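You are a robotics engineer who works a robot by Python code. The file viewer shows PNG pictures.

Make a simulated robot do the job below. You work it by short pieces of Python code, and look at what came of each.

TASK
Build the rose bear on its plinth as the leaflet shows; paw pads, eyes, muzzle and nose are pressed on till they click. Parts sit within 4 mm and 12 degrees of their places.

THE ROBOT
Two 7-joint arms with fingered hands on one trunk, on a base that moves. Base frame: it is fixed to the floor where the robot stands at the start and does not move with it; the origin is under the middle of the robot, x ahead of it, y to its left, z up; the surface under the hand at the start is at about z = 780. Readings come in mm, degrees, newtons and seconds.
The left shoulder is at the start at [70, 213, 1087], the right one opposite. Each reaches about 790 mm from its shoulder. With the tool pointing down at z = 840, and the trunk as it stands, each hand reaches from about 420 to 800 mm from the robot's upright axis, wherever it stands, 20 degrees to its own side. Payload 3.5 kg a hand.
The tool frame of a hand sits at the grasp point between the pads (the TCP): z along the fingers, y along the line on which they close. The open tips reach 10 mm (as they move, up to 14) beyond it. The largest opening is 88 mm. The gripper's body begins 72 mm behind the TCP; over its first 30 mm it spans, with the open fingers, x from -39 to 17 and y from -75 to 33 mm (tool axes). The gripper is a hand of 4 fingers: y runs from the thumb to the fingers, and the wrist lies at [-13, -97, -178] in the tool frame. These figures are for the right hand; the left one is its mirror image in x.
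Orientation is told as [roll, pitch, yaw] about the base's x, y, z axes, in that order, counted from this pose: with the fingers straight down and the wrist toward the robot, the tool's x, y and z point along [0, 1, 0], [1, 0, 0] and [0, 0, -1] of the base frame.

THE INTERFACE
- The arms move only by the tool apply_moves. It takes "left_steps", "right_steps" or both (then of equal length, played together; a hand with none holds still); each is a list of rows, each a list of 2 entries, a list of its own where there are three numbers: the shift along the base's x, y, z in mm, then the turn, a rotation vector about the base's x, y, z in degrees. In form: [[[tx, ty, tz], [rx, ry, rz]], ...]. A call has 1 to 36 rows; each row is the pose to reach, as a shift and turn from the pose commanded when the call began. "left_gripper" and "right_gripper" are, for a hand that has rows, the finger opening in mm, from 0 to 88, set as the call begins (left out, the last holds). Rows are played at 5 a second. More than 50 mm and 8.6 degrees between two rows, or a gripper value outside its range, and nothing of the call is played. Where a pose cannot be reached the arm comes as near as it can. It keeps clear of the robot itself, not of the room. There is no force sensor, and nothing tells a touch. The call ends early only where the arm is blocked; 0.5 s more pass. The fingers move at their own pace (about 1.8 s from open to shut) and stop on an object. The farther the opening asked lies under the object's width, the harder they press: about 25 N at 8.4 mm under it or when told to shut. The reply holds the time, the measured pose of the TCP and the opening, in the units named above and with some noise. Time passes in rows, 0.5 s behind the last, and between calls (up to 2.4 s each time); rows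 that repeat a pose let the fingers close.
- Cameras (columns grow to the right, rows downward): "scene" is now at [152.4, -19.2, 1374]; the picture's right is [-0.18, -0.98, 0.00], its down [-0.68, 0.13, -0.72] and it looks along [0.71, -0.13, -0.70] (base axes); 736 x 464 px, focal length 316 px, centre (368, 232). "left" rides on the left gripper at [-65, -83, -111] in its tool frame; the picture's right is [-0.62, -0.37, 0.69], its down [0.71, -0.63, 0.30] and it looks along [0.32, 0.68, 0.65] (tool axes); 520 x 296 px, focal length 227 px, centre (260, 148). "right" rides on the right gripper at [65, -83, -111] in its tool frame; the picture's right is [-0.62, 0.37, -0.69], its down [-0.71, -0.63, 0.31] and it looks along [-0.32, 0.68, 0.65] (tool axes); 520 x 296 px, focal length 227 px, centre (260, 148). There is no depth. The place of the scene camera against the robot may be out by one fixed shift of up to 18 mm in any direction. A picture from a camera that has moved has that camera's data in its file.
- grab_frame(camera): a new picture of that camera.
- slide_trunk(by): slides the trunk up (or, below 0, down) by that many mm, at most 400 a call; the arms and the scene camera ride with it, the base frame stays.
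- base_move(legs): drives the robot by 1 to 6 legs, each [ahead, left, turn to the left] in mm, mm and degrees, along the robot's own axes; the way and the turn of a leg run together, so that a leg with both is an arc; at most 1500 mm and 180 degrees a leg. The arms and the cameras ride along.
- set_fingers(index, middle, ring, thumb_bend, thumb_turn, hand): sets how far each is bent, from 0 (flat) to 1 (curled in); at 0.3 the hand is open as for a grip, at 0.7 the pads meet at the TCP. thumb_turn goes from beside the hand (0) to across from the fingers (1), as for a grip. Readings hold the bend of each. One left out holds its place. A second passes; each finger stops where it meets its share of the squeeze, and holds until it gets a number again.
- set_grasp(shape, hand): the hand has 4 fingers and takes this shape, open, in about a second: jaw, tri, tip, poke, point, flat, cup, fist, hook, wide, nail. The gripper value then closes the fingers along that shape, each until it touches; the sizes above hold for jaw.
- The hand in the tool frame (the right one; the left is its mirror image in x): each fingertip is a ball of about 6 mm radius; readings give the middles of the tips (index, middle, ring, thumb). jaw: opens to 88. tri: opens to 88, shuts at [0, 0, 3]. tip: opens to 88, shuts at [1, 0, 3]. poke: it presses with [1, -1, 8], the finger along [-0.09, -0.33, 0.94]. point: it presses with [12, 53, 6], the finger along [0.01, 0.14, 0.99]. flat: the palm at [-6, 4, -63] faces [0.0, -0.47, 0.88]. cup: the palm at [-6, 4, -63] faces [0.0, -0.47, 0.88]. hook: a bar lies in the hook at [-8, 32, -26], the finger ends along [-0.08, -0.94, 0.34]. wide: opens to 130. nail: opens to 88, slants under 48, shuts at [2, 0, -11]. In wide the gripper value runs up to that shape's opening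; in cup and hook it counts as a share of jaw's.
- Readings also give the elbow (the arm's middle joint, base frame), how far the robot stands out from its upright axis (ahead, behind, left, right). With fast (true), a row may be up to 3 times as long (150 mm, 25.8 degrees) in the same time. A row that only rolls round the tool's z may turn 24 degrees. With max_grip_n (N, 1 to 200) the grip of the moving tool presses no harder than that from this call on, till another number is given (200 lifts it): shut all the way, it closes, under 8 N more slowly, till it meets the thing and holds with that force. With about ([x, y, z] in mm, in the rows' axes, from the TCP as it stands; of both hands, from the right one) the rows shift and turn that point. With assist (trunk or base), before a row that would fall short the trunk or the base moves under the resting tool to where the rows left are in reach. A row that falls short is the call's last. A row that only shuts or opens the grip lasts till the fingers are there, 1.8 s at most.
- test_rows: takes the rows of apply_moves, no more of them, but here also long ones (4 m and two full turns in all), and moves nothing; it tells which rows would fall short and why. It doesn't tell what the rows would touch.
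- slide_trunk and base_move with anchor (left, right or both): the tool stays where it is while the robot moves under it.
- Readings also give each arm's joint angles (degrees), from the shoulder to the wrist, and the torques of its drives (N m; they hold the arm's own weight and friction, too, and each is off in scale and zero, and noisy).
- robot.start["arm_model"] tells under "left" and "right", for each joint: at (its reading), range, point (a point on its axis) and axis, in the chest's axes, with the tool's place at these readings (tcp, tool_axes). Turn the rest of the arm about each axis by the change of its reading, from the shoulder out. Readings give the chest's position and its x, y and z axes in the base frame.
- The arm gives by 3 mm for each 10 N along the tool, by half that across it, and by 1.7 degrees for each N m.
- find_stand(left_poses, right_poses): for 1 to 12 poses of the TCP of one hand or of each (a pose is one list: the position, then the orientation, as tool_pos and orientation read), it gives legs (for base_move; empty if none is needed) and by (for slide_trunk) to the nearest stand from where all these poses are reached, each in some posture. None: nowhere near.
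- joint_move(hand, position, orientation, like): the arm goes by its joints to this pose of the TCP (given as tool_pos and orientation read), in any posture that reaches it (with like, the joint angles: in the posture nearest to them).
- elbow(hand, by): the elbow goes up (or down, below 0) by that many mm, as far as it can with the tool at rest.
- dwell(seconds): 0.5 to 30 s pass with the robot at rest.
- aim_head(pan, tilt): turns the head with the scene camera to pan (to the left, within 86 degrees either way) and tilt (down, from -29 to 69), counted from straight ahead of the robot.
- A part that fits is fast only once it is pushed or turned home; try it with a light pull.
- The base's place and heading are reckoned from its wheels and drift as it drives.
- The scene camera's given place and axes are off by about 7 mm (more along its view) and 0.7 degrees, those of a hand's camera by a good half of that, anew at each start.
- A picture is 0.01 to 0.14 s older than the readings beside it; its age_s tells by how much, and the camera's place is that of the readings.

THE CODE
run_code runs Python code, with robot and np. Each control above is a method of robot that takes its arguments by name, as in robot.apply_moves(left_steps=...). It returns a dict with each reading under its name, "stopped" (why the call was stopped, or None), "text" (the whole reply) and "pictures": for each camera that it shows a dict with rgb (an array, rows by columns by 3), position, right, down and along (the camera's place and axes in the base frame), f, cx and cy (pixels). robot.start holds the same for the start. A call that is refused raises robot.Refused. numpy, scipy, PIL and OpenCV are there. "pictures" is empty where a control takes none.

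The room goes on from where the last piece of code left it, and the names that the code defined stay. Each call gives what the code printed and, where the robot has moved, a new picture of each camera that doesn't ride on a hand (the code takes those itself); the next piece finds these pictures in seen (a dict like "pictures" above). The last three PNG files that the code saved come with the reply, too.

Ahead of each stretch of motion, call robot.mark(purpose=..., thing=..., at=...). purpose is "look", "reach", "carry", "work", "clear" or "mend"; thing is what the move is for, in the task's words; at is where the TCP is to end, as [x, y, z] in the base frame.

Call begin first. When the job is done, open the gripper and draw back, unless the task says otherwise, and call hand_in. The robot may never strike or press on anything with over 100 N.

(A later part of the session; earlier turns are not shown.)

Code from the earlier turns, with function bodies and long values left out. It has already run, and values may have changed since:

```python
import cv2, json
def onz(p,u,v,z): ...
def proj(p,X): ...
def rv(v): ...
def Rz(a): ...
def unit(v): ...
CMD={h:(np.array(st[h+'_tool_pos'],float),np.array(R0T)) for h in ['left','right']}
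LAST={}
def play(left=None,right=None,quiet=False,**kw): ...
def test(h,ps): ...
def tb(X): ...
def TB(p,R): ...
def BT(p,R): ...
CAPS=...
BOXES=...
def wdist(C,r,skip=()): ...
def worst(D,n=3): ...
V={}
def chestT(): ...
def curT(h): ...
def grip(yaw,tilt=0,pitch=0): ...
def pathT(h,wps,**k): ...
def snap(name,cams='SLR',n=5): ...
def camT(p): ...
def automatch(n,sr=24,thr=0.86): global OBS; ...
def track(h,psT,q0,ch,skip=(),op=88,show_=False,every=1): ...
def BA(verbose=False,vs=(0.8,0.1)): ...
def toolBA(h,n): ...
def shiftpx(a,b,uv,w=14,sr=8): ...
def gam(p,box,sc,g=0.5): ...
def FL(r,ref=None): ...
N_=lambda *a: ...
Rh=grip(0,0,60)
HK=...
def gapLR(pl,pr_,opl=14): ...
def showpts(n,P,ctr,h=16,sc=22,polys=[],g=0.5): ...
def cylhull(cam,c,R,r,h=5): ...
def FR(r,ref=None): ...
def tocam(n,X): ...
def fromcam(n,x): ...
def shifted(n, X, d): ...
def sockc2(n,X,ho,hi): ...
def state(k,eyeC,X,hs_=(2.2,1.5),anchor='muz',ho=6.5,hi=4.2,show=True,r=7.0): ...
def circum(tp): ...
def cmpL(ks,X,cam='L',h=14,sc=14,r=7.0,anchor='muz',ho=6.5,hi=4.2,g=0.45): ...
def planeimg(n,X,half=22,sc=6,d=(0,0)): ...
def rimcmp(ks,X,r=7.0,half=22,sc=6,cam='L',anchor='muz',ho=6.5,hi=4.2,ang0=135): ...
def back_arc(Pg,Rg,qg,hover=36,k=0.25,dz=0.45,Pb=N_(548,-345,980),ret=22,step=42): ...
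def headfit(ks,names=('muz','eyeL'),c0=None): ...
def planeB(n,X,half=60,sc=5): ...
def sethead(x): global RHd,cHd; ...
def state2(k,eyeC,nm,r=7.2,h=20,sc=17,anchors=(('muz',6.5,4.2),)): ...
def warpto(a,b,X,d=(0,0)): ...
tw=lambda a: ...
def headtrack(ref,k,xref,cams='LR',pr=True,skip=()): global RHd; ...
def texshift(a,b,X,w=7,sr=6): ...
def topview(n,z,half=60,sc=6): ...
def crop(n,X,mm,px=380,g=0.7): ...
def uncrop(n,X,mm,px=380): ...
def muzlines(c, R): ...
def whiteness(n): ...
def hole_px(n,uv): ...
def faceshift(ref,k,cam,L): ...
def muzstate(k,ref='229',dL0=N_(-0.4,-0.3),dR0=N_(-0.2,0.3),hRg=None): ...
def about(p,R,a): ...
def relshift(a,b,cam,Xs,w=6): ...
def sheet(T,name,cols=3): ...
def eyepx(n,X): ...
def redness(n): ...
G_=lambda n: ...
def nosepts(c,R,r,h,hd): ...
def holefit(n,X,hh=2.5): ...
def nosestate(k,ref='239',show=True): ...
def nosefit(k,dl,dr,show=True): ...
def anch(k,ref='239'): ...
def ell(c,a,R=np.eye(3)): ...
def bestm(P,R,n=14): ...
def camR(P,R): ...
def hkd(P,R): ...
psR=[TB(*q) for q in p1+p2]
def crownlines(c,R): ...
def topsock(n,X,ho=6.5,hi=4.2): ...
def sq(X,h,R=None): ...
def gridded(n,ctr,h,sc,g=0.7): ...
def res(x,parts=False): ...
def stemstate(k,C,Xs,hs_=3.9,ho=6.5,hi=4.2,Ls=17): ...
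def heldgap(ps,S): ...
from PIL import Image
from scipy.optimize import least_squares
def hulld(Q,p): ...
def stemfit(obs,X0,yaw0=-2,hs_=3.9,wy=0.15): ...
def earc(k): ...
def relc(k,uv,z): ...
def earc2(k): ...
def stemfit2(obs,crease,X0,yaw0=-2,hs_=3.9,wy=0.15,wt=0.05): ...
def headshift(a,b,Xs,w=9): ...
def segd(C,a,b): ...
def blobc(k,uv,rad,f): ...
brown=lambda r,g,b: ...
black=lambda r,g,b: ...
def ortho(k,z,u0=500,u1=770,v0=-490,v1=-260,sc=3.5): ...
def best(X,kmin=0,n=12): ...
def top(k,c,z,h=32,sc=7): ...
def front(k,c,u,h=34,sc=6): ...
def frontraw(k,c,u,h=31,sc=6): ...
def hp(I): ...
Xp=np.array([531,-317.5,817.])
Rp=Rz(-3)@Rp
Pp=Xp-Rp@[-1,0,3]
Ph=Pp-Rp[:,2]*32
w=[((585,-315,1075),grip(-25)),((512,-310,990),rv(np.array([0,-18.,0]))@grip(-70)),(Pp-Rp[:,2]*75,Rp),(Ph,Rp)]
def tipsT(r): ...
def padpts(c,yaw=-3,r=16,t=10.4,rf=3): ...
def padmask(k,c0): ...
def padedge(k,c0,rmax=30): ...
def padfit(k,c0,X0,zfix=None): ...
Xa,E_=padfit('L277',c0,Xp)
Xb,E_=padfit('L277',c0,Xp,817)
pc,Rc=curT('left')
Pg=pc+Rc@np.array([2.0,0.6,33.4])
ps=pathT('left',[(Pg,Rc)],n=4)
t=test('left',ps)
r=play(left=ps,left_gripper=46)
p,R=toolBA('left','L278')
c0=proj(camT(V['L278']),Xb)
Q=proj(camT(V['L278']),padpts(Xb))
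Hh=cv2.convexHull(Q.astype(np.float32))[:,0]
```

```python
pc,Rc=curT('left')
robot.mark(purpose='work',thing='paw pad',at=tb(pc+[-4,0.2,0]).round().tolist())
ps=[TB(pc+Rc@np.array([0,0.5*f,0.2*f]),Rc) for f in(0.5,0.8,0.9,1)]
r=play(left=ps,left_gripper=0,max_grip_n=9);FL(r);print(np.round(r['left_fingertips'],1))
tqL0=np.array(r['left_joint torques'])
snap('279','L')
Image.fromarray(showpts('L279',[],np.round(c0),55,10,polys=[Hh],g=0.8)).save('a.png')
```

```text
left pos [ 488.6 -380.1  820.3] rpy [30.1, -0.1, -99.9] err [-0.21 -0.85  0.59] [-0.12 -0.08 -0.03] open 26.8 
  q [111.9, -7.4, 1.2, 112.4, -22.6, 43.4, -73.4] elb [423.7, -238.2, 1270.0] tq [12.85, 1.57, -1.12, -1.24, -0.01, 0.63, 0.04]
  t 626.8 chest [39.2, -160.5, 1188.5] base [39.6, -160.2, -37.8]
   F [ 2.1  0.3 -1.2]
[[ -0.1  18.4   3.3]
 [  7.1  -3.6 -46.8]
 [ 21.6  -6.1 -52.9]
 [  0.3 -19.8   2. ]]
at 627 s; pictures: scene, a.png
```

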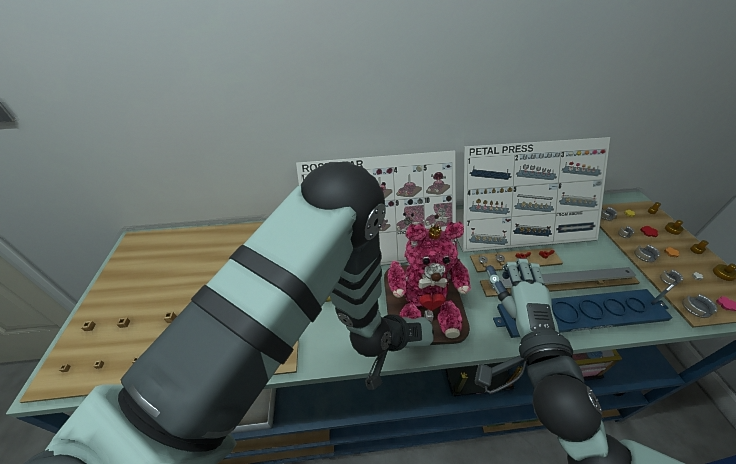

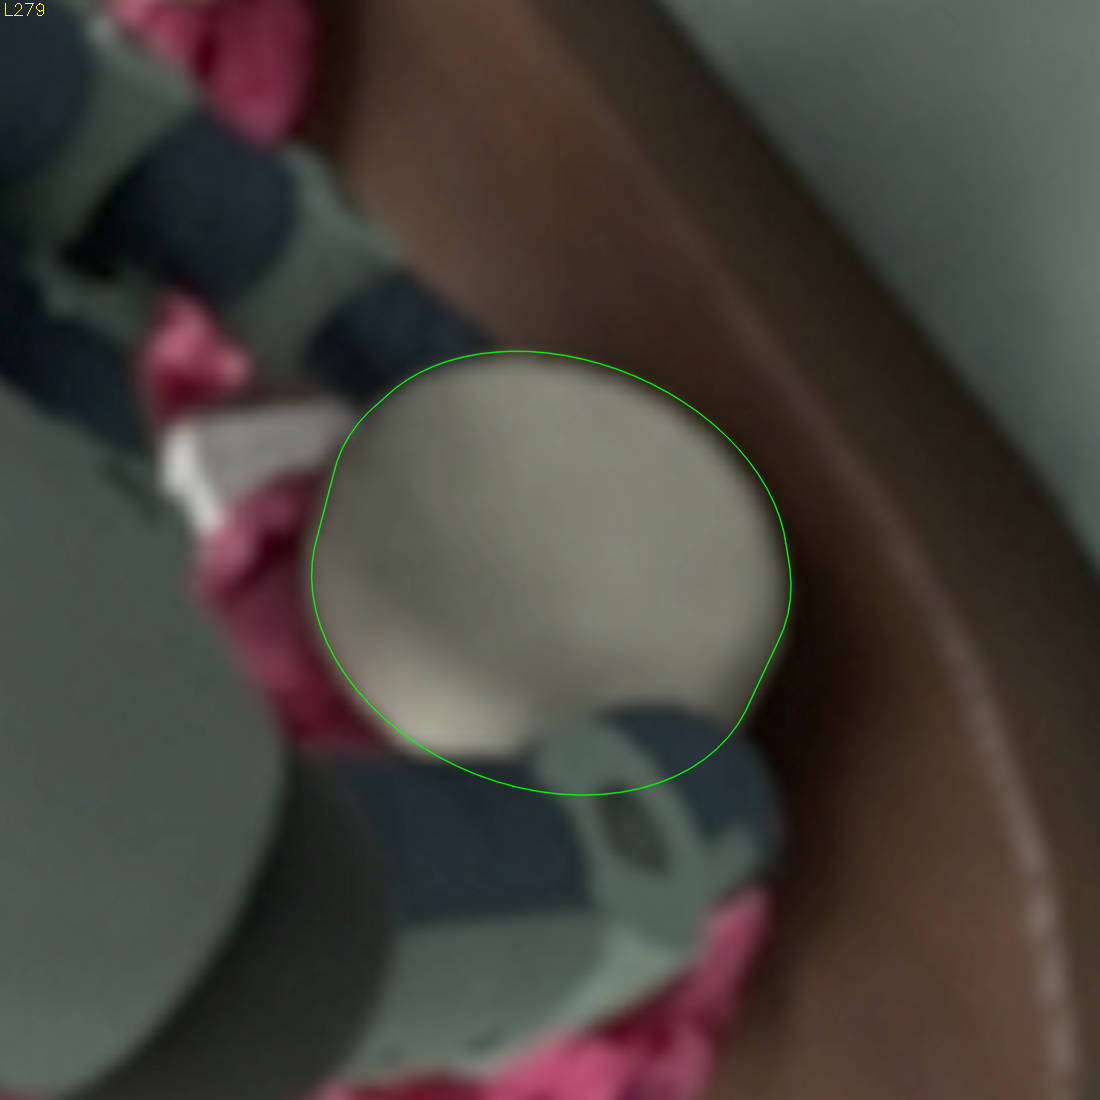

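```python
pc0,Rc=curT('left');dpull=Rz(-3)@N_(-1,0,0)
r=play(left=[TB(pc0+dpull*d,Rc) for d in(1.5,3,4)]);FL(r);print(np.round(r['left_fingertips'],1))
snap('280','L')
print(toolBA('left','L279')[0],toolBA('left','L280')[0])
for nm,uv in[('pad top edge',c0+[8,-16]),('pad right',c0+[20,0]),('leg',c0+[-27,10]),('plinth edge',c0+[45,25]),('heart socket',c0+[-32,-8]),('far pad',(235,115))]:
    print(nm,shiftpx('L279','L280',uv,w=8))
sheet([showpts(k,[],np.round(c0),55,8,polys=[Hh],g=0.7) for k in('L279','L280')],'a.png',cols=2)
```

```text
left pos [ 485.2 -378.5  818.8] rpy [30.1, -0.1, -99.9] err [ 0.33  0.06 -0.91] [-0.12 -0.08 -0.03] open 25.3 
  q [111.8, -7.7, 1.5, 113.0, -22.2, 44.1, -73.2] elb [422.6, -237.4, 1269.3] tq [12.85, 0.81, -0.15, -0.52, -0.34, 0.36, 0.1]
  t 627.9 chest [39.7, -160.4, 1188.5] base [39.6, -160.2, -37.8]
   F [-2.8  0.1  2. ]
[[ -0.1  18.4   3.3]
 [  6.5  -2.3 -47.5]
 [ 21.1  -3.8 -53.9]
 [  0.2 -21.3   3.7]]
[ 531.39 -317.77  819.87] [ 527.9  -317.16  819.37]
pad top edge (array([-1.49,  1.25], dtype=float32), 0.99)
pad right (array([0.03, 2.7 ], dtype=float32), 0.99)
leg (array([1.14, 1.96], dtype=float32), 0.83)
plinth edge (array([-2.92,  2.95], dtype=float32), 0.96)
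heart socket (array([-0.75,  1.97], dtype=float32), 0.94)
far pad (array([-1.53,  2.3 ], dtype=float32), 0.98)
at 628 s; pictures: scene, a.png
```

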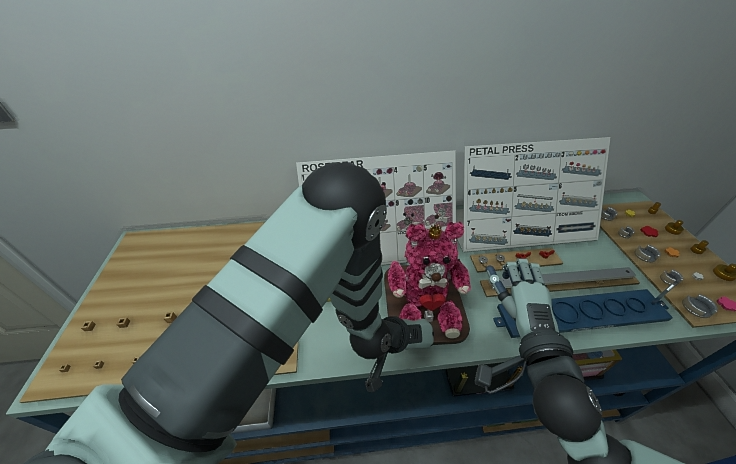

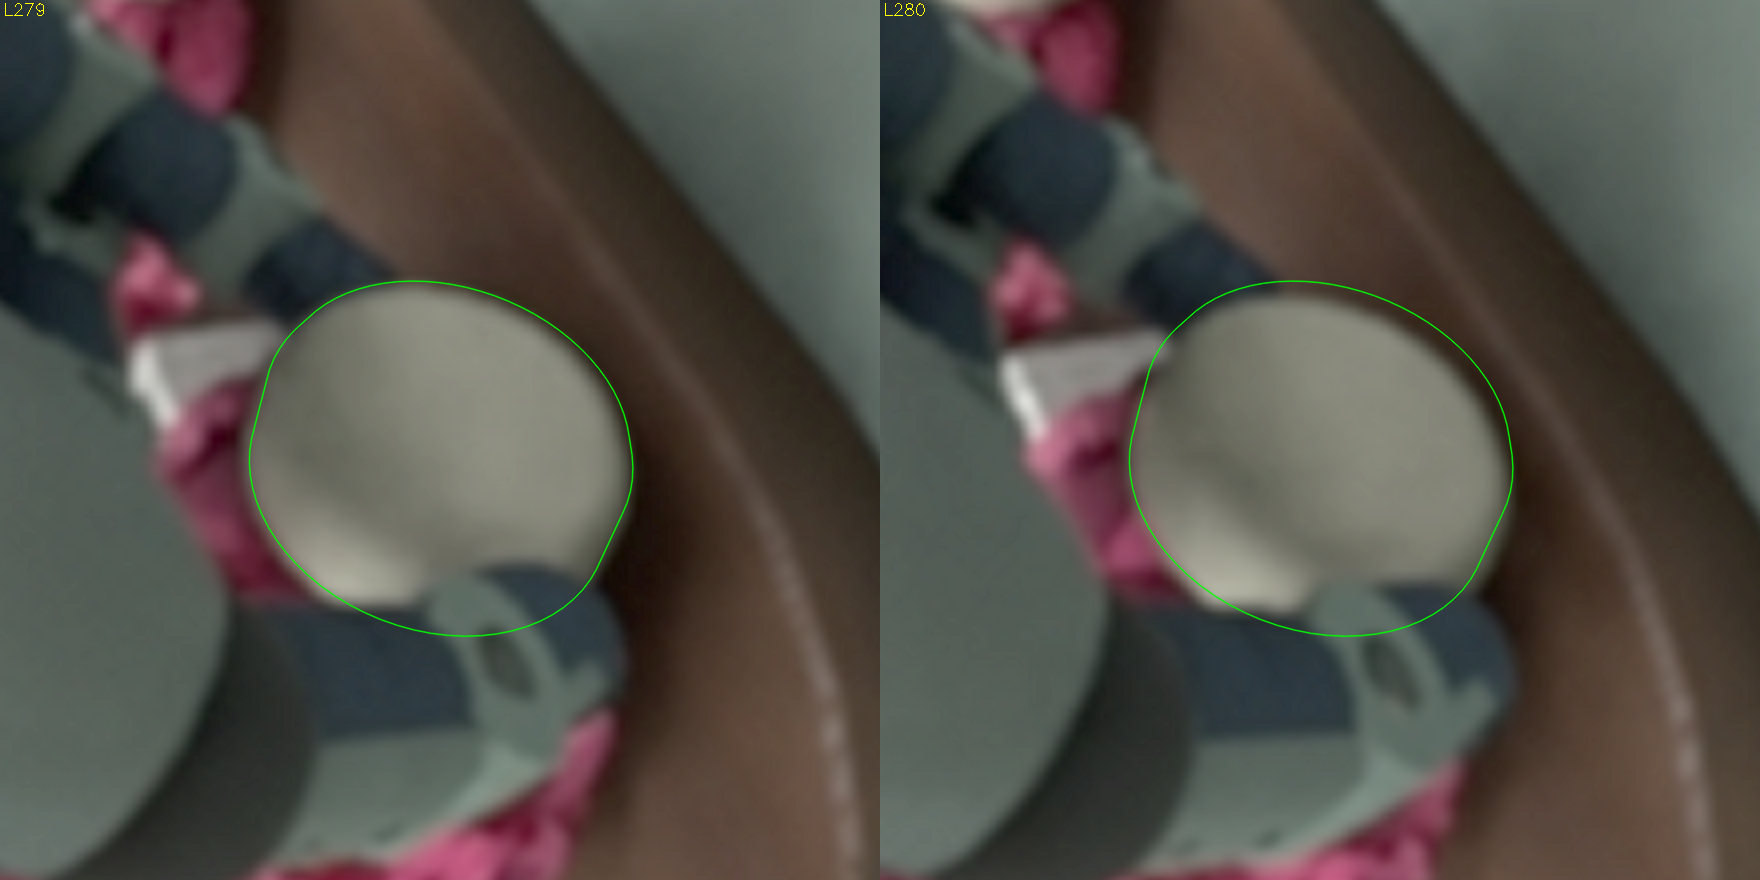

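```python
r=play(left=[TB(pc0+dpull*d,Rc) for d in(5.2,6.2)]);FL(r);print(np.round(r['left_fingertips'],1))
snap('281','L')
print(toolBA('left','L279')[0],toolBA('left','L281')[0])
for nm,uv in[('pad top edge',c0+[8,-16]),('pad right',c0+[20,0]),('leg',c0+[-27,10]),('plinth edge',c0+[45,25]),('heart socket',c0+[-32,-8]),('far pad',(235,115))]:
    print(nm,shiftpx('L279','L281',uv,w=8))
for k in('L279','L280','L281'): print(k,proj(camT(V[k]),Xb).round(2),proj(camT(V[k]),np.array([581,-368,812.])).round(2))
sheet([showpts(k,[],np.round(c0),50,6,polys=[Hh],g=0.7) for k in('L279','L280','L281')]+[front(k,(-319,817),539,h=40,sc=7.5) for k in('L279','L280','L281')],'a.png',cols=3)
```

```text
left pos [ 482.2 -378.8  819. ] rpy [30.3, -0.1, -99.8] err [-0.5  -0.61 -0.71] [-0.15 -0.28  0.07] open 26.2 
  q [111.9, -7.9, 1.8, 113.4, -21.9, 44.6, -73.0] elb [419.5, -238.9, 1272.2] tq [12.29, 0.82, 0.14, -0.42, -0.38, 0.46, 0.09]
  t 628.6 chest [39.7, -160.4, 1188.5] base [39.6, -160.2, -37.8]
   F [-2.9 -0.5  0.7]
[[  0.4  19.8   3.2]
 [  7.1  -1.6 -47.1]
 [ 20.4  -5.  -52.5]
 [ -0.3 -21.    1.8]]
[ 531.39 -317.77  819.87] [ 525.52 -319.32  819.54]
pad top edge (array([-2.16,  0.14], dtype=float32), 0.98)
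pad right (array([-0.28,  2.29], dtype=float32), 0.96)
leg (array([1.78, 2.47], dtype=float32), 0.75)
plinth edge (array([-3.96,  7.12], dtype=float32), 0.95)
heart socket (array([0.51, 3.65], dtype=float32), 0.81)
far pad (array([-0.66,  4.68], dtype=float32), 0.93)
L279 [278.68 188.19] [250.82 184.48]
L280 [276.63 191.14] [249.81 186.39]
L281 [277.46 195.71] [250.3  189.76]
at 629 s; pictures: scene, a.png
```

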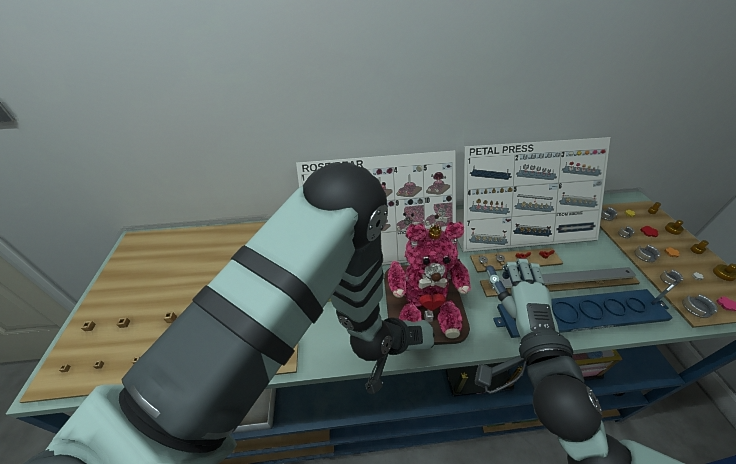

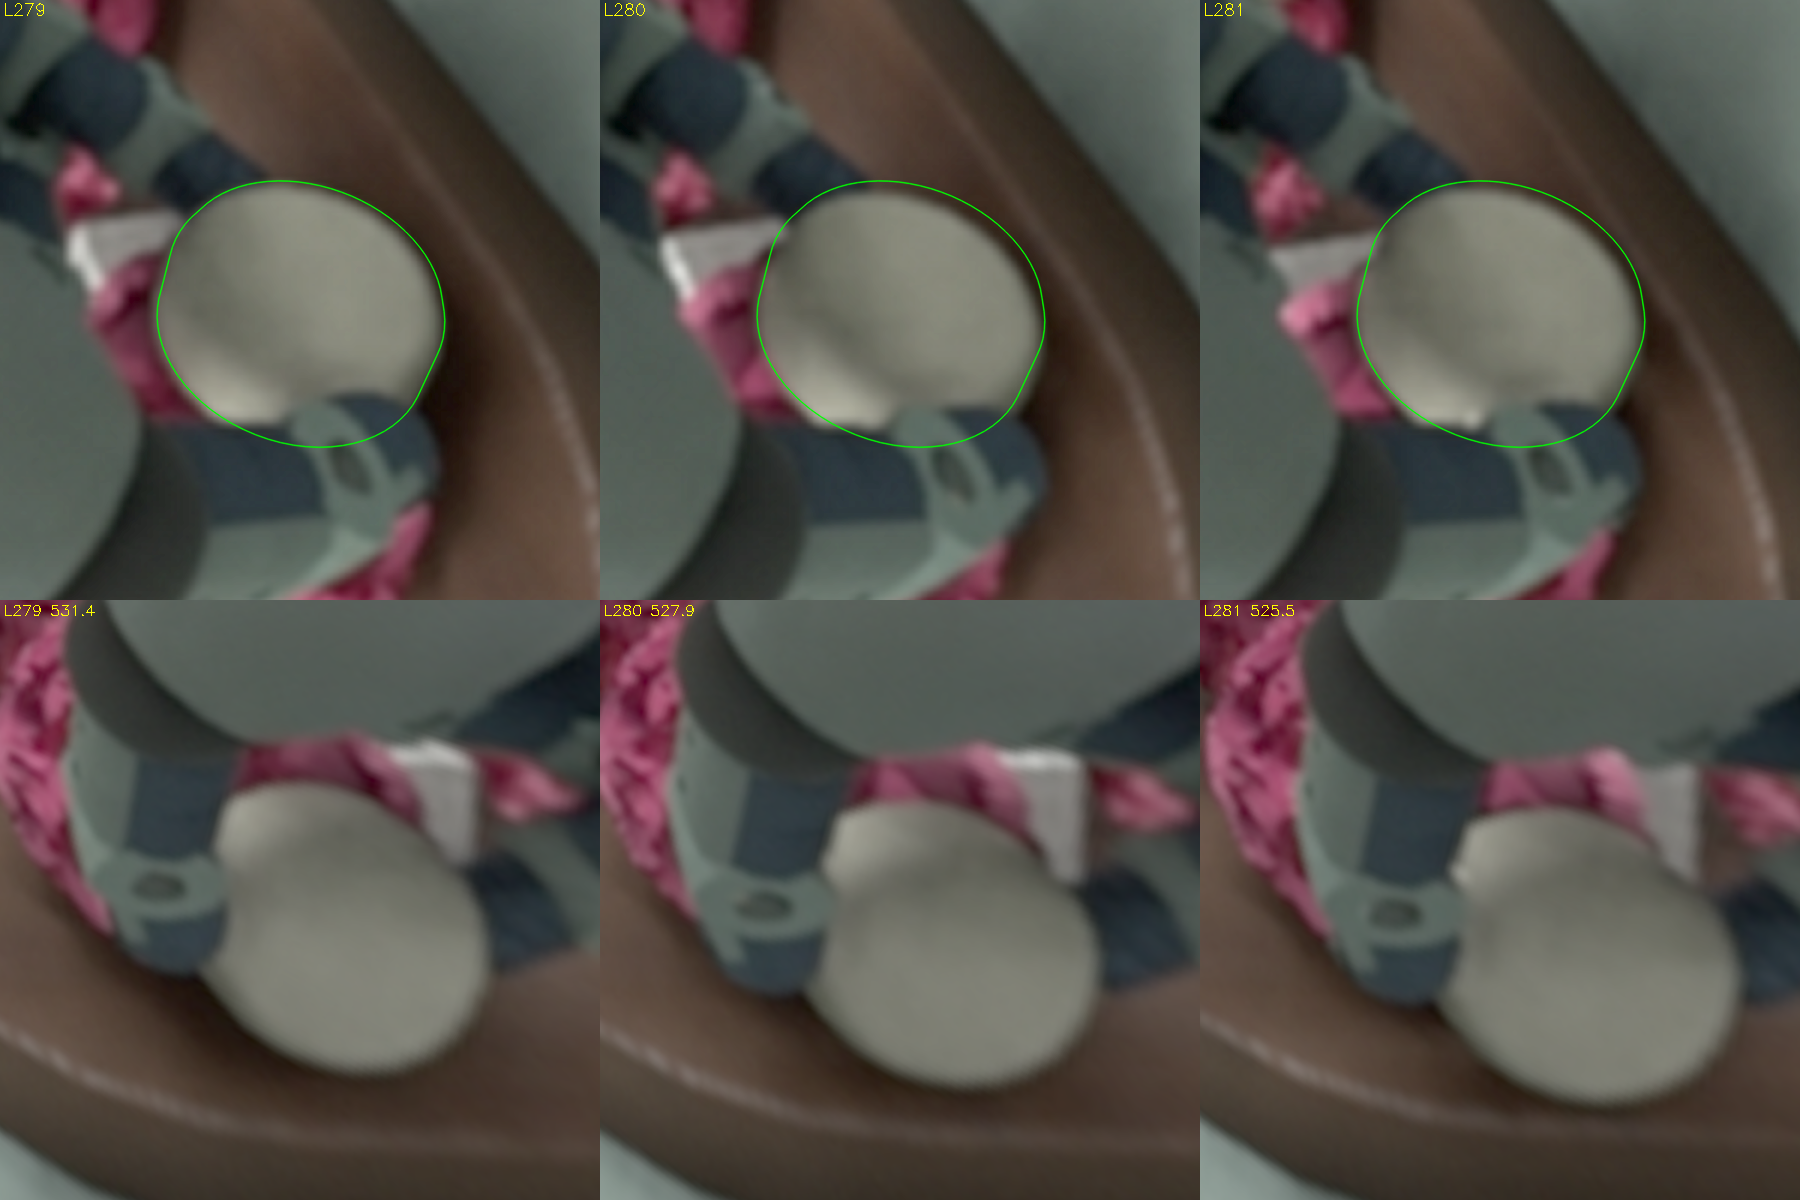

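```python
def pred(a,b,X): return proj(camT(V[b]),X)-proj(camT(V[a]),X)
for nm,X in[('leg side',(560,-296,822)),('leg side2',(575,-295,825)),('leg side3',(552,-299,815)),('far leg',(560,-395,822)),('far pad',(527,-412,817)),('belly',(625,-335,835))]:
    X=np.array(X,float);ua=proj(camT(V['L279']),X)
    print(nm,ua.round(),[(shiftpx('L279',b,ua,w=7,sr=12),pred('L279',b,X).round(2)) for b in('L280','L281')])
sheet([gam(V[k],(200,95,350,290),4,0.65) for k in('L279','L280','L281')],'a.png',cols=3)
```

```text
leg side [279. 240.] [((array([-2.26,  1.75], dtype=float32), 0.86), array([-2.15,  2.2 ])), ((array([-3.01,  3.73], dtype=float32), 0.84), array([-1.3 ,  6.93]))]
leg side2 [271. 255.] [((array([-2.19,  1.3 ], dtype=float32), 0.96), array([-1.94,  1.83])), ((array([-3.13,  3.9 ], dtype=float32), 0.96), array([-1.15,  6.41]))]
leg side3 [288. 227.] [((array([-0.94,  2.  ], dtype=float32), 0.91), array([-2.28,  2.43])), ((array([-0.8 ,  1.28], dtype=float32), 0.88), array([-1.42,  7.13]))]
far leg [235. 152.] [((array([0.04, 0.09], dtype=float32), 0.99), array([-0.8 ,  2.21])), ((array([-0.09, -0.24], dtype=float32), 0.99), array([-0.33,  5.51]))]
far pad [238. 113.] [((array([-1.58,  2.08], dtype=float32), 0.95), array([-0.85,  2.65])), ((array([-0.68,  4.86], dtype=float32), 0.73), array([-0.34,  6.01]))]
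belly [234. 246.] [((array([-1.1,  0.2], dtype=float32), 0.85), array([-0.89,  1.21])), ((array([-1.96,  1.22], dtype=float32), 0.48), array([-0.42,  4.76]))]
at 629 s; pictures: a.png
```

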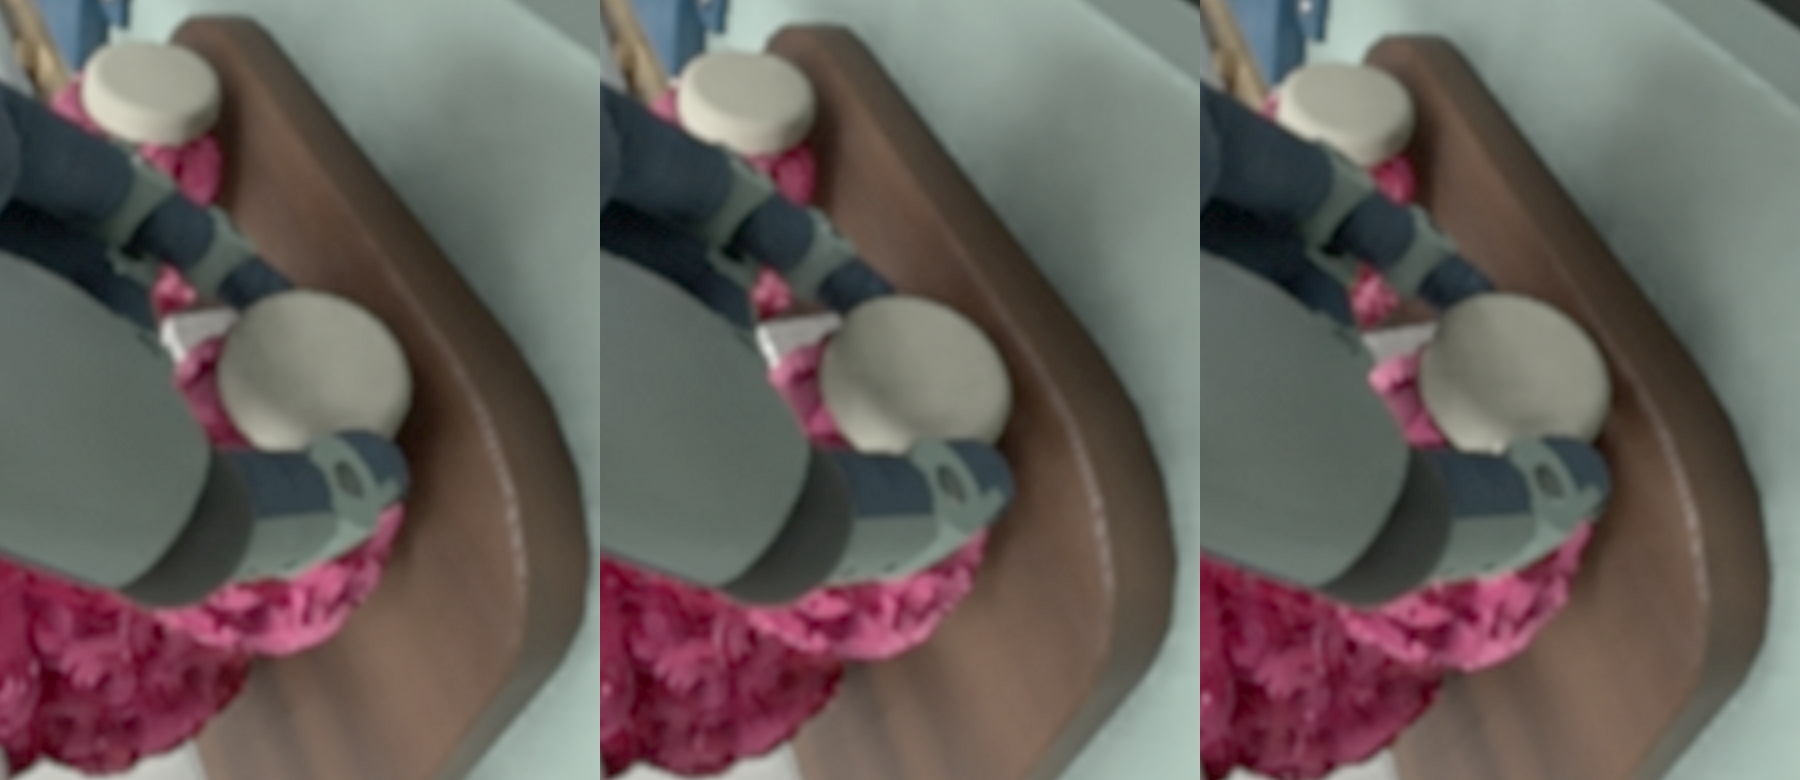

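```python
def flowpts(a,b,pts_):
    out=[]
    for uv,z in pts_:
        X=onz(camT(V[a]),uv[0],uv[1],z);d,q=shiftpx(a,b,uv,w=9,sr=12)
        if d is not None and q>0.8: out.append((X,np.array(uv)+d,q))
    return out
stat=[((238,113),817),((248,102),798),((222,270),840),((205,255),850),((235,275),825),((198,105),790),((196,80),790),((178,60),800),((320,30),650),((378,80),600),((190,270),870),((165,262),905),((210,290),890)]
for b in('L280','L281'):
    F_=flowpts('L279',b,stat);cam0=camT(V['L279'])
    def camx(x):
        c=dict(cam0);Rr=rv(x[3:]);c['position']=cam0['position']+x[:3]
        for k_ in('right','down','along'): c[k_]=Rr@cam0[k_]
        return c
    f=lambda x:np.r_[np.concatenate([proj(camx(x),X)-uv for X,uv,q in F_]),x[3:]*2]
    s=least_squares(f,np.zeros(6),loss='soft_l1',f_scale=0.3);print(b,len(F_),s.x.round(2),np.abs(s.fun).mean().round(2))
    c=camx(s.x)
    for nm,X in[('leg side',(560,-296,822)),('leg side2',(575,-295,825))]:
        X=np.array(X,float);ua=proj(cam0,X);d,q=shiftpx('L279',b,ua,w=7,sr=12);print('  ',nm,d,(proj(c,X)-ua).round(2))
    print('   static pad shift',(proj(c,Xb)-proj(cam0,Xb)).round(2),' per mm out',(proj(c,Xb+dpull)-proj(c,Xb)).round(2))
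    E0=padedge('L279',c0+[-0.5,0.7]);E1=padedge(b,c0+[-0.5,0.7])
    A=[];y=[]
    for i,((e0,g0),(e1,g1)) in enumerate(zip(E0,E1)):
        if min(g0,g1)>12 and not 4<=i<=11:
            n_=np.array([np.cos(np.radians(10*i)),np.sin(np.radians(10*i))]);A.append(np.r_[n_,1]);y.append((e1-e0)@n_)
    print('   seen pad shift',np.linalg.lstsq(np.array(A),np.array(y),rcond=None)[0].round(2))
```

```text
L280 12 [-2.16 -0.26 -1.33 -0.01  0.01  0.04] 0.29
   leg side [-2.26  1.75] [-2.31  2.52]
   leg side2 [-2.19  1.3 ] [-2.2   2.35]
   static pad shift [-2.23  2.66]  per mm out [ 0.33 -0.94]
   seen pad shift [-0.17  1.02 -0.56]
L281 11 [-4.47 -1.12 -1.59 -0.01  0.01  0.  ] 0.48
   leg side [-3.01  3.73] [-2.73  5.79]
   leg side2 [-3.13  3.9 ] [-2.56  5.44]
   static pad shift [-2.66  6.04]  per mm out [ 0.33 -0.93]
   seen pad shift [-0.13  0.35 -0.48]
at 629 s; pictures: none, as the robot has not moved
```

```python
import linecache,re
ks=sorted([k for k in linecache.cache if re.fullmatch(r'code\d+',k)],key=lambda k:int(k[4:]))
SRC={k:''.join(linecache.cache[k][2]) for k in ks}
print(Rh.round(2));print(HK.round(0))
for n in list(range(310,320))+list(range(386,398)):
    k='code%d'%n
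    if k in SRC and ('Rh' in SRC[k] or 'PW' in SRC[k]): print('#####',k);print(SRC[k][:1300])
Pb=N_(556,-408,804)
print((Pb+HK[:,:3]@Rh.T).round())
print(gapLR(curT('left'),(Pb,Rh),28))
```

```text
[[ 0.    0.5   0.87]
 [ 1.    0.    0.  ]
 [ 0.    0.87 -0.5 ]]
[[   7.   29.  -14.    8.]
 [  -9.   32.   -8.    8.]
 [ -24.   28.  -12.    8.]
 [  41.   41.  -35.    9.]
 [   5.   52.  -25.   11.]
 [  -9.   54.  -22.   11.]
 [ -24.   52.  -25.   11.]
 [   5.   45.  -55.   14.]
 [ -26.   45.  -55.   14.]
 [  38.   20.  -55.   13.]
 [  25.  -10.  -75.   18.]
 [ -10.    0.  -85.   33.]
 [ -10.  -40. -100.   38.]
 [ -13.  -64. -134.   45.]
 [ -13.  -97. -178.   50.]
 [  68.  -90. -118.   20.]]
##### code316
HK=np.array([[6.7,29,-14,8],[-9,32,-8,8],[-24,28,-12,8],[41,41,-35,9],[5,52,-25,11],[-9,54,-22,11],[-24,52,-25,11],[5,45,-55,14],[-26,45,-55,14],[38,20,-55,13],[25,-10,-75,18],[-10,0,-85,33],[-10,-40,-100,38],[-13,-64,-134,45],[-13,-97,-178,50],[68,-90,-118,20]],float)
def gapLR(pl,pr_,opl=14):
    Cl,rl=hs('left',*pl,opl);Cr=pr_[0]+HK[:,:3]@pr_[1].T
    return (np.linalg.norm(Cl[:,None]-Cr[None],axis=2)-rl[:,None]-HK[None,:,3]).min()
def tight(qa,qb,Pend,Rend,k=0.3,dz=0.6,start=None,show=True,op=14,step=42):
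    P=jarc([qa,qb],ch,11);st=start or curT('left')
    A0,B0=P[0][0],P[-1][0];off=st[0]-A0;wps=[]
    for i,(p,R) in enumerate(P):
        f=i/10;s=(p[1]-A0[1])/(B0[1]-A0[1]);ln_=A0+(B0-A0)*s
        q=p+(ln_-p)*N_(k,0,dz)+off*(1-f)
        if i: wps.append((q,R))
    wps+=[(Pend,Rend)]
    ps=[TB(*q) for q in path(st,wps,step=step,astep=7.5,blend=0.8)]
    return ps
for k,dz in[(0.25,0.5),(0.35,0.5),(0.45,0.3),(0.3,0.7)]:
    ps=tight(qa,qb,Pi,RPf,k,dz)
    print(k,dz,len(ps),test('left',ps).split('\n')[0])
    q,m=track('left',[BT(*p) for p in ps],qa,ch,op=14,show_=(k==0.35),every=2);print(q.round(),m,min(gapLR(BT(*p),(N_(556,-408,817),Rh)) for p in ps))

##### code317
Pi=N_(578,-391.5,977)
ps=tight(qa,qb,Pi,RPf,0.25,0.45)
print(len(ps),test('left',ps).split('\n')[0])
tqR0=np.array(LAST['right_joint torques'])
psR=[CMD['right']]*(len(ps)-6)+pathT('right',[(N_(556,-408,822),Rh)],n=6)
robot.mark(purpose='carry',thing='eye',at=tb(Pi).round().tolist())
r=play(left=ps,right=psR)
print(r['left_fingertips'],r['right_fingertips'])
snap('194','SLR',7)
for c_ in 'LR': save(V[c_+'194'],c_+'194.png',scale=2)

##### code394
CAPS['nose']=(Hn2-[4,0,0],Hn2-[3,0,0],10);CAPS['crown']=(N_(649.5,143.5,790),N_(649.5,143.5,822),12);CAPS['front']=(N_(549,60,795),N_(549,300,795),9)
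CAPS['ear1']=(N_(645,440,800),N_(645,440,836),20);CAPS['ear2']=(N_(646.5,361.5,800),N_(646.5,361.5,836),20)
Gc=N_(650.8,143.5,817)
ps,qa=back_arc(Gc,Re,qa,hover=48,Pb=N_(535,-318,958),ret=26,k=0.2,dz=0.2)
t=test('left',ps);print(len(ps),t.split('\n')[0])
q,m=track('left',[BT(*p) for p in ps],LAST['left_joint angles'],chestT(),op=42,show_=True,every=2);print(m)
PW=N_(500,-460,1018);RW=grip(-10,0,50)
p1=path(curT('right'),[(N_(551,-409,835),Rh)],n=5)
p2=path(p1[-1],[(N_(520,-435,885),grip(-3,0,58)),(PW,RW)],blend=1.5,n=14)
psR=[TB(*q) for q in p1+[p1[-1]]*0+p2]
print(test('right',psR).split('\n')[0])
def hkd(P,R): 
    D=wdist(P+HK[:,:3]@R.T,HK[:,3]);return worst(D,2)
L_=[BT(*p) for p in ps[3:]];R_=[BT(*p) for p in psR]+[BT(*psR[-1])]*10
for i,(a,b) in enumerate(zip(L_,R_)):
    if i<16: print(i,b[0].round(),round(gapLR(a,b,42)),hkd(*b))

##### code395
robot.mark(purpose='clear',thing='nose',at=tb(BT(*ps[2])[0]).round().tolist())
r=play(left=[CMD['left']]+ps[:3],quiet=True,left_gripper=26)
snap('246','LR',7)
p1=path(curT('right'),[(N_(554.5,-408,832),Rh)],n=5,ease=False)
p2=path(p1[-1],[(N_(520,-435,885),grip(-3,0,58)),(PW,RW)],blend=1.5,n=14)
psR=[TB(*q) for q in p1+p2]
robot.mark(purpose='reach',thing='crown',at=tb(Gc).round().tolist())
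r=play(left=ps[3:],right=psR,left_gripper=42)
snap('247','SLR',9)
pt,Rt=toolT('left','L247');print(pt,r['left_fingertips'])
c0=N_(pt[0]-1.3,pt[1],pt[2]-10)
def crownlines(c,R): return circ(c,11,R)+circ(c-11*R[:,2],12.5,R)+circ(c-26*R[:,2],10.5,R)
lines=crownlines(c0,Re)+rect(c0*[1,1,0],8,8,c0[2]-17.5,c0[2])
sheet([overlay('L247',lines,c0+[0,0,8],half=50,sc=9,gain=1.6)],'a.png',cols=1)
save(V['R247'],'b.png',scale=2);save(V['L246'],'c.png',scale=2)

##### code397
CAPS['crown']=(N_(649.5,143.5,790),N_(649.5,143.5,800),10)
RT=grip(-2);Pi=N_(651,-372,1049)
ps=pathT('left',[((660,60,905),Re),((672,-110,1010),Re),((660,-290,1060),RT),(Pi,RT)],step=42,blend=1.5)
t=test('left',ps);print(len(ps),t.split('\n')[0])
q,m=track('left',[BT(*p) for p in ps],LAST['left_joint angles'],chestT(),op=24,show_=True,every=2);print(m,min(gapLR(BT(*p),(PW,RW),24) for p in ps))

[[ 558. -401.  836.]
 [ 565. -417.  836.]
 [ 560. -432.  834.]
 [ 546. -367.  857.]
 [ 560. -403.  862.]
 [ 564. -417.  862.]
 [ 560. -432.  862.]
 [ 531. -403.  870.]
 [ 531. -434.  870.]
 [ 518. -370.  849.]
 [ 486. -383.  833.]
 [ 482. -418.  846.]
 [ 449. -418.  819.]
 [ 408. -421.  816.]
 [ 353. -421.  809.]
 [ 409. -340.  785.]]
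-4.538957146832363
at 629 s; pictures: none, as the robot has not moved
```

```python
PK=np.array([[1,-1,2,6.5],[2,6,-16,8],[4,17,-38,10],[5,24,-62,13],[-9,24,-32,11],[-25,24,-37,11],[-9,-2,-44,8],[-24,-4,-50,8],[-9,26,-55,13],[-26,26,-58,13],[8,-34,-35,12],[5,-35,-60,16],
 [-10,0,-85,33],[-10,-40,-100,38],[-13,-64,-134,45],[-13,-97,-178,50],[68,-90,-118,20],[35,-90,-140,12]],float)
TIPL=np.array([[0,20,3,6.5],[-1,28,-15,8],[-4,38,-36,10],[-5,38,-60,13],[9,26,-32,11],[25,26,-37,11],[7,-3,-45,8],[21,-5,-52,8],[9,28,-55,13],[26,28,-58,13],[0,-21,3,7],[0,-34,-20,10],[0,-40,-50,16],
 [10,0,-85,33],[10,-40,-100,38],[13,-64,-134,45],[13,-97,-178,50],[-68,-90,-118,20]],float)
def gap2(pl,pr_):
    A=pl[0]+TIPL[:,:3]@pl[1].T;B=pr_[0]+PK[:,:3]@pr_[1].T
    return (np.linalg.norm(A[:,None]-B[None],axis=2)-TIPL[:,3][:,None]-PK[None,:,3]).min()
def pkd(P,R,skip=()): return worst(wdist(P+PK[:,:3]@R.T,PK[:,3],skip),3)
CAPS['heart']=(N_(581,-386,877),N_(581,-356,877),17);CAPS['heart2']=(N_(581,-385,890),N_(581,-355,890),15)
Lp=(pc0+[3,0,0],Rc)
XL=N_(568,-415.5,841)
for yaw,back,out in[(90,20,19),(90,25,19),(75,20,19),(60,20,15),(90,15,25),(70,15,25),(90,25,10)]:
    Rq=rv(np.array([0,-back,0.]))@rv(np.array([out,0,0.]))@grip(yaw)
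    Pq=XL+[0,0,6]-Rq@[1,-1,2]
    q=LAST['right_joint angles']
    w=[((515,-455,960),rv(np.array([0,-35,0.]))@grip(yaw*0.55)),(Pq+[-10,-5,55],Rq),(Pq+[0,0,14],Rq)]
    ps=pathT('right',w,step=36,blend=0.8)
    t=test('right',ps+[TB(Pq-[0,0,10],Rq)])
    print(yaw,back,out,'finger',(Rq@[-0.09,-0.33,0.94]).round(2),len(ps),t.split('\n')[0][:90]);print('   ',pkd(Pq,Rq,('legR',)),round(gap2(Lp,(Pq,Rq))),'path',round(min(gap2(Lp,BT(*p)) for p in ps)),min(min(wdist(BT(*p)[0]+PK[:,:3]@BT(*p)[1].T,PK[:,3],('legR',)).values()) for p in ps).round())
```

```text
90 20 19 finger [ 0.43 -0.01 -0.91] 18 right hand would fall short: row 19 (row 19: the arm is stretched; short by 23.0 mm and 0.
    [('heart2', -4), ('heart', -1), ('armR', 4)] 43 path 46 2.0
90 25 19 finger [ 0.5  -0.01 -0.86] 18 every row is in reach
    [('heart2', -3), ('heart', 1), ('armR', 8)] 41 path 44 4.0
75 20 19 finger [ 0.34 -0.02 -0.94] 16 every row is in reach
    [('heart2', -2), ('heart', -2), ('armR', 2)] 48 path 50 1.0
60 20 15 finger [ 0.26 -0.08 -0.96] 14 every row is in reach
    [('heart2', -2), ('heart', -2), ('armR', 2)] 48 path 50 1.0
90 15 25 finger [ 0.34  0.1  -0.93] 18 right hand would fall short: row 17, 18, 19 (row 17: the arm is stretched; short by 23.0 m
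    [('armR', -4), ('heart2', 0), ('heart', 0)] 49 path 51 1.0
70 15 25 finger [ 0.23  0.09 -0.97] 16 right hand would fall short: row 17 (row 17: the arm is stretched; short by 13.0 mm and 0.
    [('armR', -3), ('heart', 1), ('heart2', 1)] 54 path 57 2.0
90 25 10 finger [ 0.5  -0.16 -0.85] 18 every row is in reach
    [('heart2', -10), ('heart', -4), ('collar', 7)] 35 path 39 -1.0
at 629 s; pictures: scene
```

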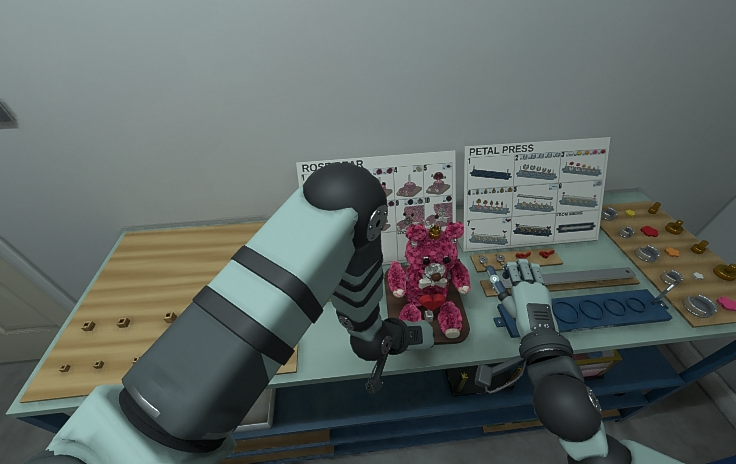

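```python
CAPS.pop('heart2');CAPS.pop('heart');BOXES['heart']=([572,-399,850],[590,-342,904])
XL=N_(562,-415,840)
res=[]
for yaw in(0,15,30,45,60,75,90):
  for back in(20,25,30,35,40,45):
    for out in(0,10,20,30):
        Rq=rv(np.array([0,-back,0.]))@rv(np.array([out,0,0.]))@grip(yaw);Pq=XL+[0,0,6]-Rq@[1,-1,2]
        f=Rq@unit([-0.09,-0.33,0.94]);ang=np.degrees(np.arccos(-f[2]))
        D=wdist(Pq+PK[1:,:3]@Rq.T,PK[1:,3],('legR',));g=gap2(Lp,(Pq,Rq))
        if ang<27: res.append((round(min(min(D.values()),g-15)),yaw,back,out,round(ang),round(g),worst(D,2)))
res.sort(reverse=True)
for x in res[:16]: print(x)
```

```text
(12, 0, 35, 0, 16, 28, [('armR', 12), ('heart', 12)])
(10, 30, 40, 10, 26, 44, [('armR', 10), ('heart', 10)])
(10, 0, 40, 20, 24, 44, [('padR', 10), ('armR', 10)])
(9, 15, 40, 10, 23, 46, [('padR', 9), ('armR', 9)])
(9, 15, 40, 0, 25, 36, [('padR', 9), ('heart', 11)])
(9, 15, 35, 0, 20, 37, [('armR', 9), ('heart', 10)])
(9, 0, 40, 10, 21, 37, [('padR', 9), ('armR', 13)])
(9, 0, 40, 0, 21, 27, [('padR', 9), ('heart', 14)])
(9, 0, 35, 10, 16, 37, [('armR', 9), ('padR', 13)])
(8, 75, 25, 30, 27, 50, [('heart', 8), ('armR', 9)])
(8, 0, 30, 0, 12, 29, [('armR', 8), ('heart', 9)])
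(7, 0, 35, 20, 20, 44, [('armR', 7), ('padR', 14)])
(6, 45, 35, 20, 25, 48, [('armR', 6), ('heart', 9)])
(6, 30, 40, 20, 27, 51, [('armR', 6), ('padR', 13)])
(6, 30, 35, 10, 21, 45, [('armR', 6), ('heart', 9)])
(6, 15, 40, 20, 24, 52, [('armR', 6), ('padR', 10)])
at 629 s; pictures: none, as the robot has not moved
```

```python
Rq=rv(np.array([0,-37.,0]))@rv(np.array([8.,0,0]))@grip(0);Pq=XL+[0,0,6]-Rq@[1,-1,2]
w=[((515,-440,925),rv(np.array([0,-41.,0]))@rv(np.array([5.,0,0]))@grip(-3)),(Pq+[-8,-2,38],Rq),(Pq+[0,0,10],Rq)]
psR=pathT('right',w,step=32,blend=0.8)
t=test('right',psR+[TB(Pq-[0,0,14],Rq)]);print(len(psR),t.split('\n')[0],Pq)
psL=[TB(pc0+dpull*d+[0,0,0.3],Rc) for d in(9,13,16.5,18)]
for p in psR:
    P,R=BT(*p);print(P.round(),pkd(P,R,('legR',)),round(gap2((pc0+dpull*18,Rc),(P,R))))
assert 'every row is in reach' in t
robot.mark(purpose='mend',thing='paw pad',at=tb(pc0+dpull*18).round().tolist())
r=robot.set_grasp(shape='poke',hand='right');LAST.update(r);print(np.round(r['right_fingertips'],1),r['right_bend'])
```

```text
Traceback (most recent call last):
  File "code475", line 3, in <module>
    psR=pathT('right',w,step=32,blend=0.8)
  File "code25", line 15, in pathT
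    def pathT(h,wps,**k): return [TB(*q) for q in path(curT(h),[(np.array(p,float),R) for p,R in wps],**k)]
                                                  ~~~~^^^^^^^^^^^^^^^^^^^^^^^^^^^^^^^^^^^^^^^^^^^^^^^^^^^^
  File "code8", line 14, in path
    W=[start]+list(wps);L=[max(np.linalg.norm(b[0]-a[0])/step,ang(a[1],b[1])/astep,1e-3) for a,b in zip(W[:-1],W[1:])]
                                                              ~~~^^^^^^^^^^^
TypeError: 'numpy.float64' object is not callable
at 629 s; pictures: none, as the robot has not moved
```

```python
import ast,types
SRC={k:''.join(linecache.cache[k][2]) for k in linecache.cache if re.fullmatch(r'code\d+',k)}
defs={}
for k_ in sorted(SRC,key=lambda k:int(k[4:])):
    if int(k_[4:])>408: continue
    try: tr=ast.parse(SRC[k_])
    except Exception: continue
    for nd in tr.body:
        if isinstance(nd,ast.FunctionDef): defs[nd.name]=(k_,ast.get_source_segment(SRC[k_],nd))
        elif isinstance(nd,ast.Assign) and isinstance(nd.value,ast.Lambda) and isinstance(nd.targets[0],ast.Name): defs[nd.targets[0].id]=(k_,ast.get_source_segment(SRC[k_],nd))
bad=[n_ for n_ in defs if not callable(globals().get(n_))];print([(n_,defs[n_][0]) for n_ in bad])
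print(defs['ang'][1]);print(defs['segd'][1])
exec(defs['ang'][1]);exec(defs['segd'][1])
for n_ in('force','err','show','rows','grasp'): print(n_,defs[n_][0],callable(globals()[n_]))
```

```text
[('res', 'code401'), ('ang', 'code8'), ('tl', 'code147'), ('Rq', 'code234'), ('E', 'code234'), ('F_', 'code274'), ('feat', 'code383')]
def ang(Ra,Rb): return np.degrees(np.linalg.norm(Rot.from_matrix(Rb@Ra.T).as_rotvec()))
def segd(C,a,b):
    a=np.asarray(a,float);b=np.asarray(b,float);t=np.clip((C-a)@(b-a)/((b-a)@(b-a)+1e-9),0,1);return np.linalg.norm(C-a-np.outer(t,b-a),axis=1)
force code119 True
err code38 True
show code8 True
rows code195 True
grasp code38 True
at 629 s; pictures: none, as the robot has not moved
```

```python
import dis
assigned=set()
for k_ in SRC:
    if int(k_[4:])>408:
        try: co=compile(SRC[k_],'x','exec')
        except Exception: continue
        assigned|={i_.argval for i_ in dis.get_instructions(co) if i_.opname in('STORE_NAME','STORE_GLOBAL')}
def gl(fn,seen_):
    def walk(co):
        for i_ in dis.get_instructions(co):
            if i_.opname=='LOAD_GLOBAL': yield i_.argval
        for c_ in co.co_consts:
            if isinstance(c_,types.CodeType): yield from walk(c_)
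    for n_ in walk(fn.__code__):
        if n_ not in seen_:
            seen_.add(n_);g_=globals().get(n_)
            if isinstance(g_,types.FunctionType) and g_.__code__.co_filename.startswith('code'): gl(g_,seen_)
    return seen_
U=set()
for n_ in('play','test','pathT','curT','FL','FR','snap','automatch','BA','toolBA','camT','track','wdist','shiftpx','showpts','overlay','servo','tb','onz','proj','gam','sheet','worst','chestT'): gl(globals()[n_],U)
print(sorted(U&assigned))
```

```text
['Image', 'ang', 'segd', 'tqL0']
at 629 s; pictures: none, as the robot has not moved
```

```python
Rq=rv(np.array([0,-37.,0]))@rv(np.array([8.,0,0]))@grip(0);Pq=XL+[0,0,6]-Rq@[1,-1,2]
w=[((515,-440,925),rv(np.array([0,-41.,0]))@rv(np.array([5.,0,0]))@grip(-3)),(Pq+[-8,-2,38],Rq),(Pq+[0,0,10],Rq)]
psR=pathT('right',w,step=32,blend=0.8)
t=test('right',psR+[TB(Pq-[0,0,14],Rq)]);print(len(psR),t.split('\n')[0],Pq)
psL=[TB(pc0+dpull*d+[0,0,0.3],Rc) for d in(9,13,16.5,18)]
for p in psR:
    P,R=BT(*p);print(P.round(),pkd(P,R,('legR',)),round(gap2((pc0+dpull*18,Rc),(P,R))))
assert 'every row is in reach' in t
robot.mark(purpose='mend',thing='paw pad',at=tb(pc0+dpull*18).round().tolist())
r=robot.set_grasp(shape='poke',hand='right');LAST.update(r);print(np.round(r['right_fingertips'],1),r['right_bend'])
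snap('282','SR')
Image.fromarray(gam(V['R282'],(100,0,520,296),3,0.7)).save('a.png')
```

```text
8 every row is in reach [ 561.69 -416.27  848.07]
[ 503. -457. 1003.] [('eyeR', 112), ('head', 117), ('nose', 120)] 104
[ 507. -451.  977.] [('armR', 101), ('heart', 102), ('eyeR', 104)] 99
[ 512. -445.  951.] [('heart', 80), ('armR', 81), ('bowtie', 88)] 88
[ 521. -438.  927.] [('heart', 60), ('armR', 63), ('bowtie', 72)] 74
[ 534. -430.  906.] [('heart', 41), ('armR', 45), ('bowtie', 55)] 58
[ 549. -422.  885.] [('heart', 25), ('armR', 33), ('bowtie', 43)] 47
[ 558. -418.  867.] [('heart', 16), ('armR', 18), ('padR', 31)] 35
[ 562. -416.  858.] [('armR', 12), ('heart', 12), ('padR', 22)] 31
[[  1.2   4.5   3.9]
 [ -6.7  -3.9 -36.9]
 [-20.3  -6.3 -40.8]
 [ 10.1   2.1 -32. ]] [0.68, 0.91, 0.91, 1.0, 0.93]
at 630 s; pictures: scene, a.png
```

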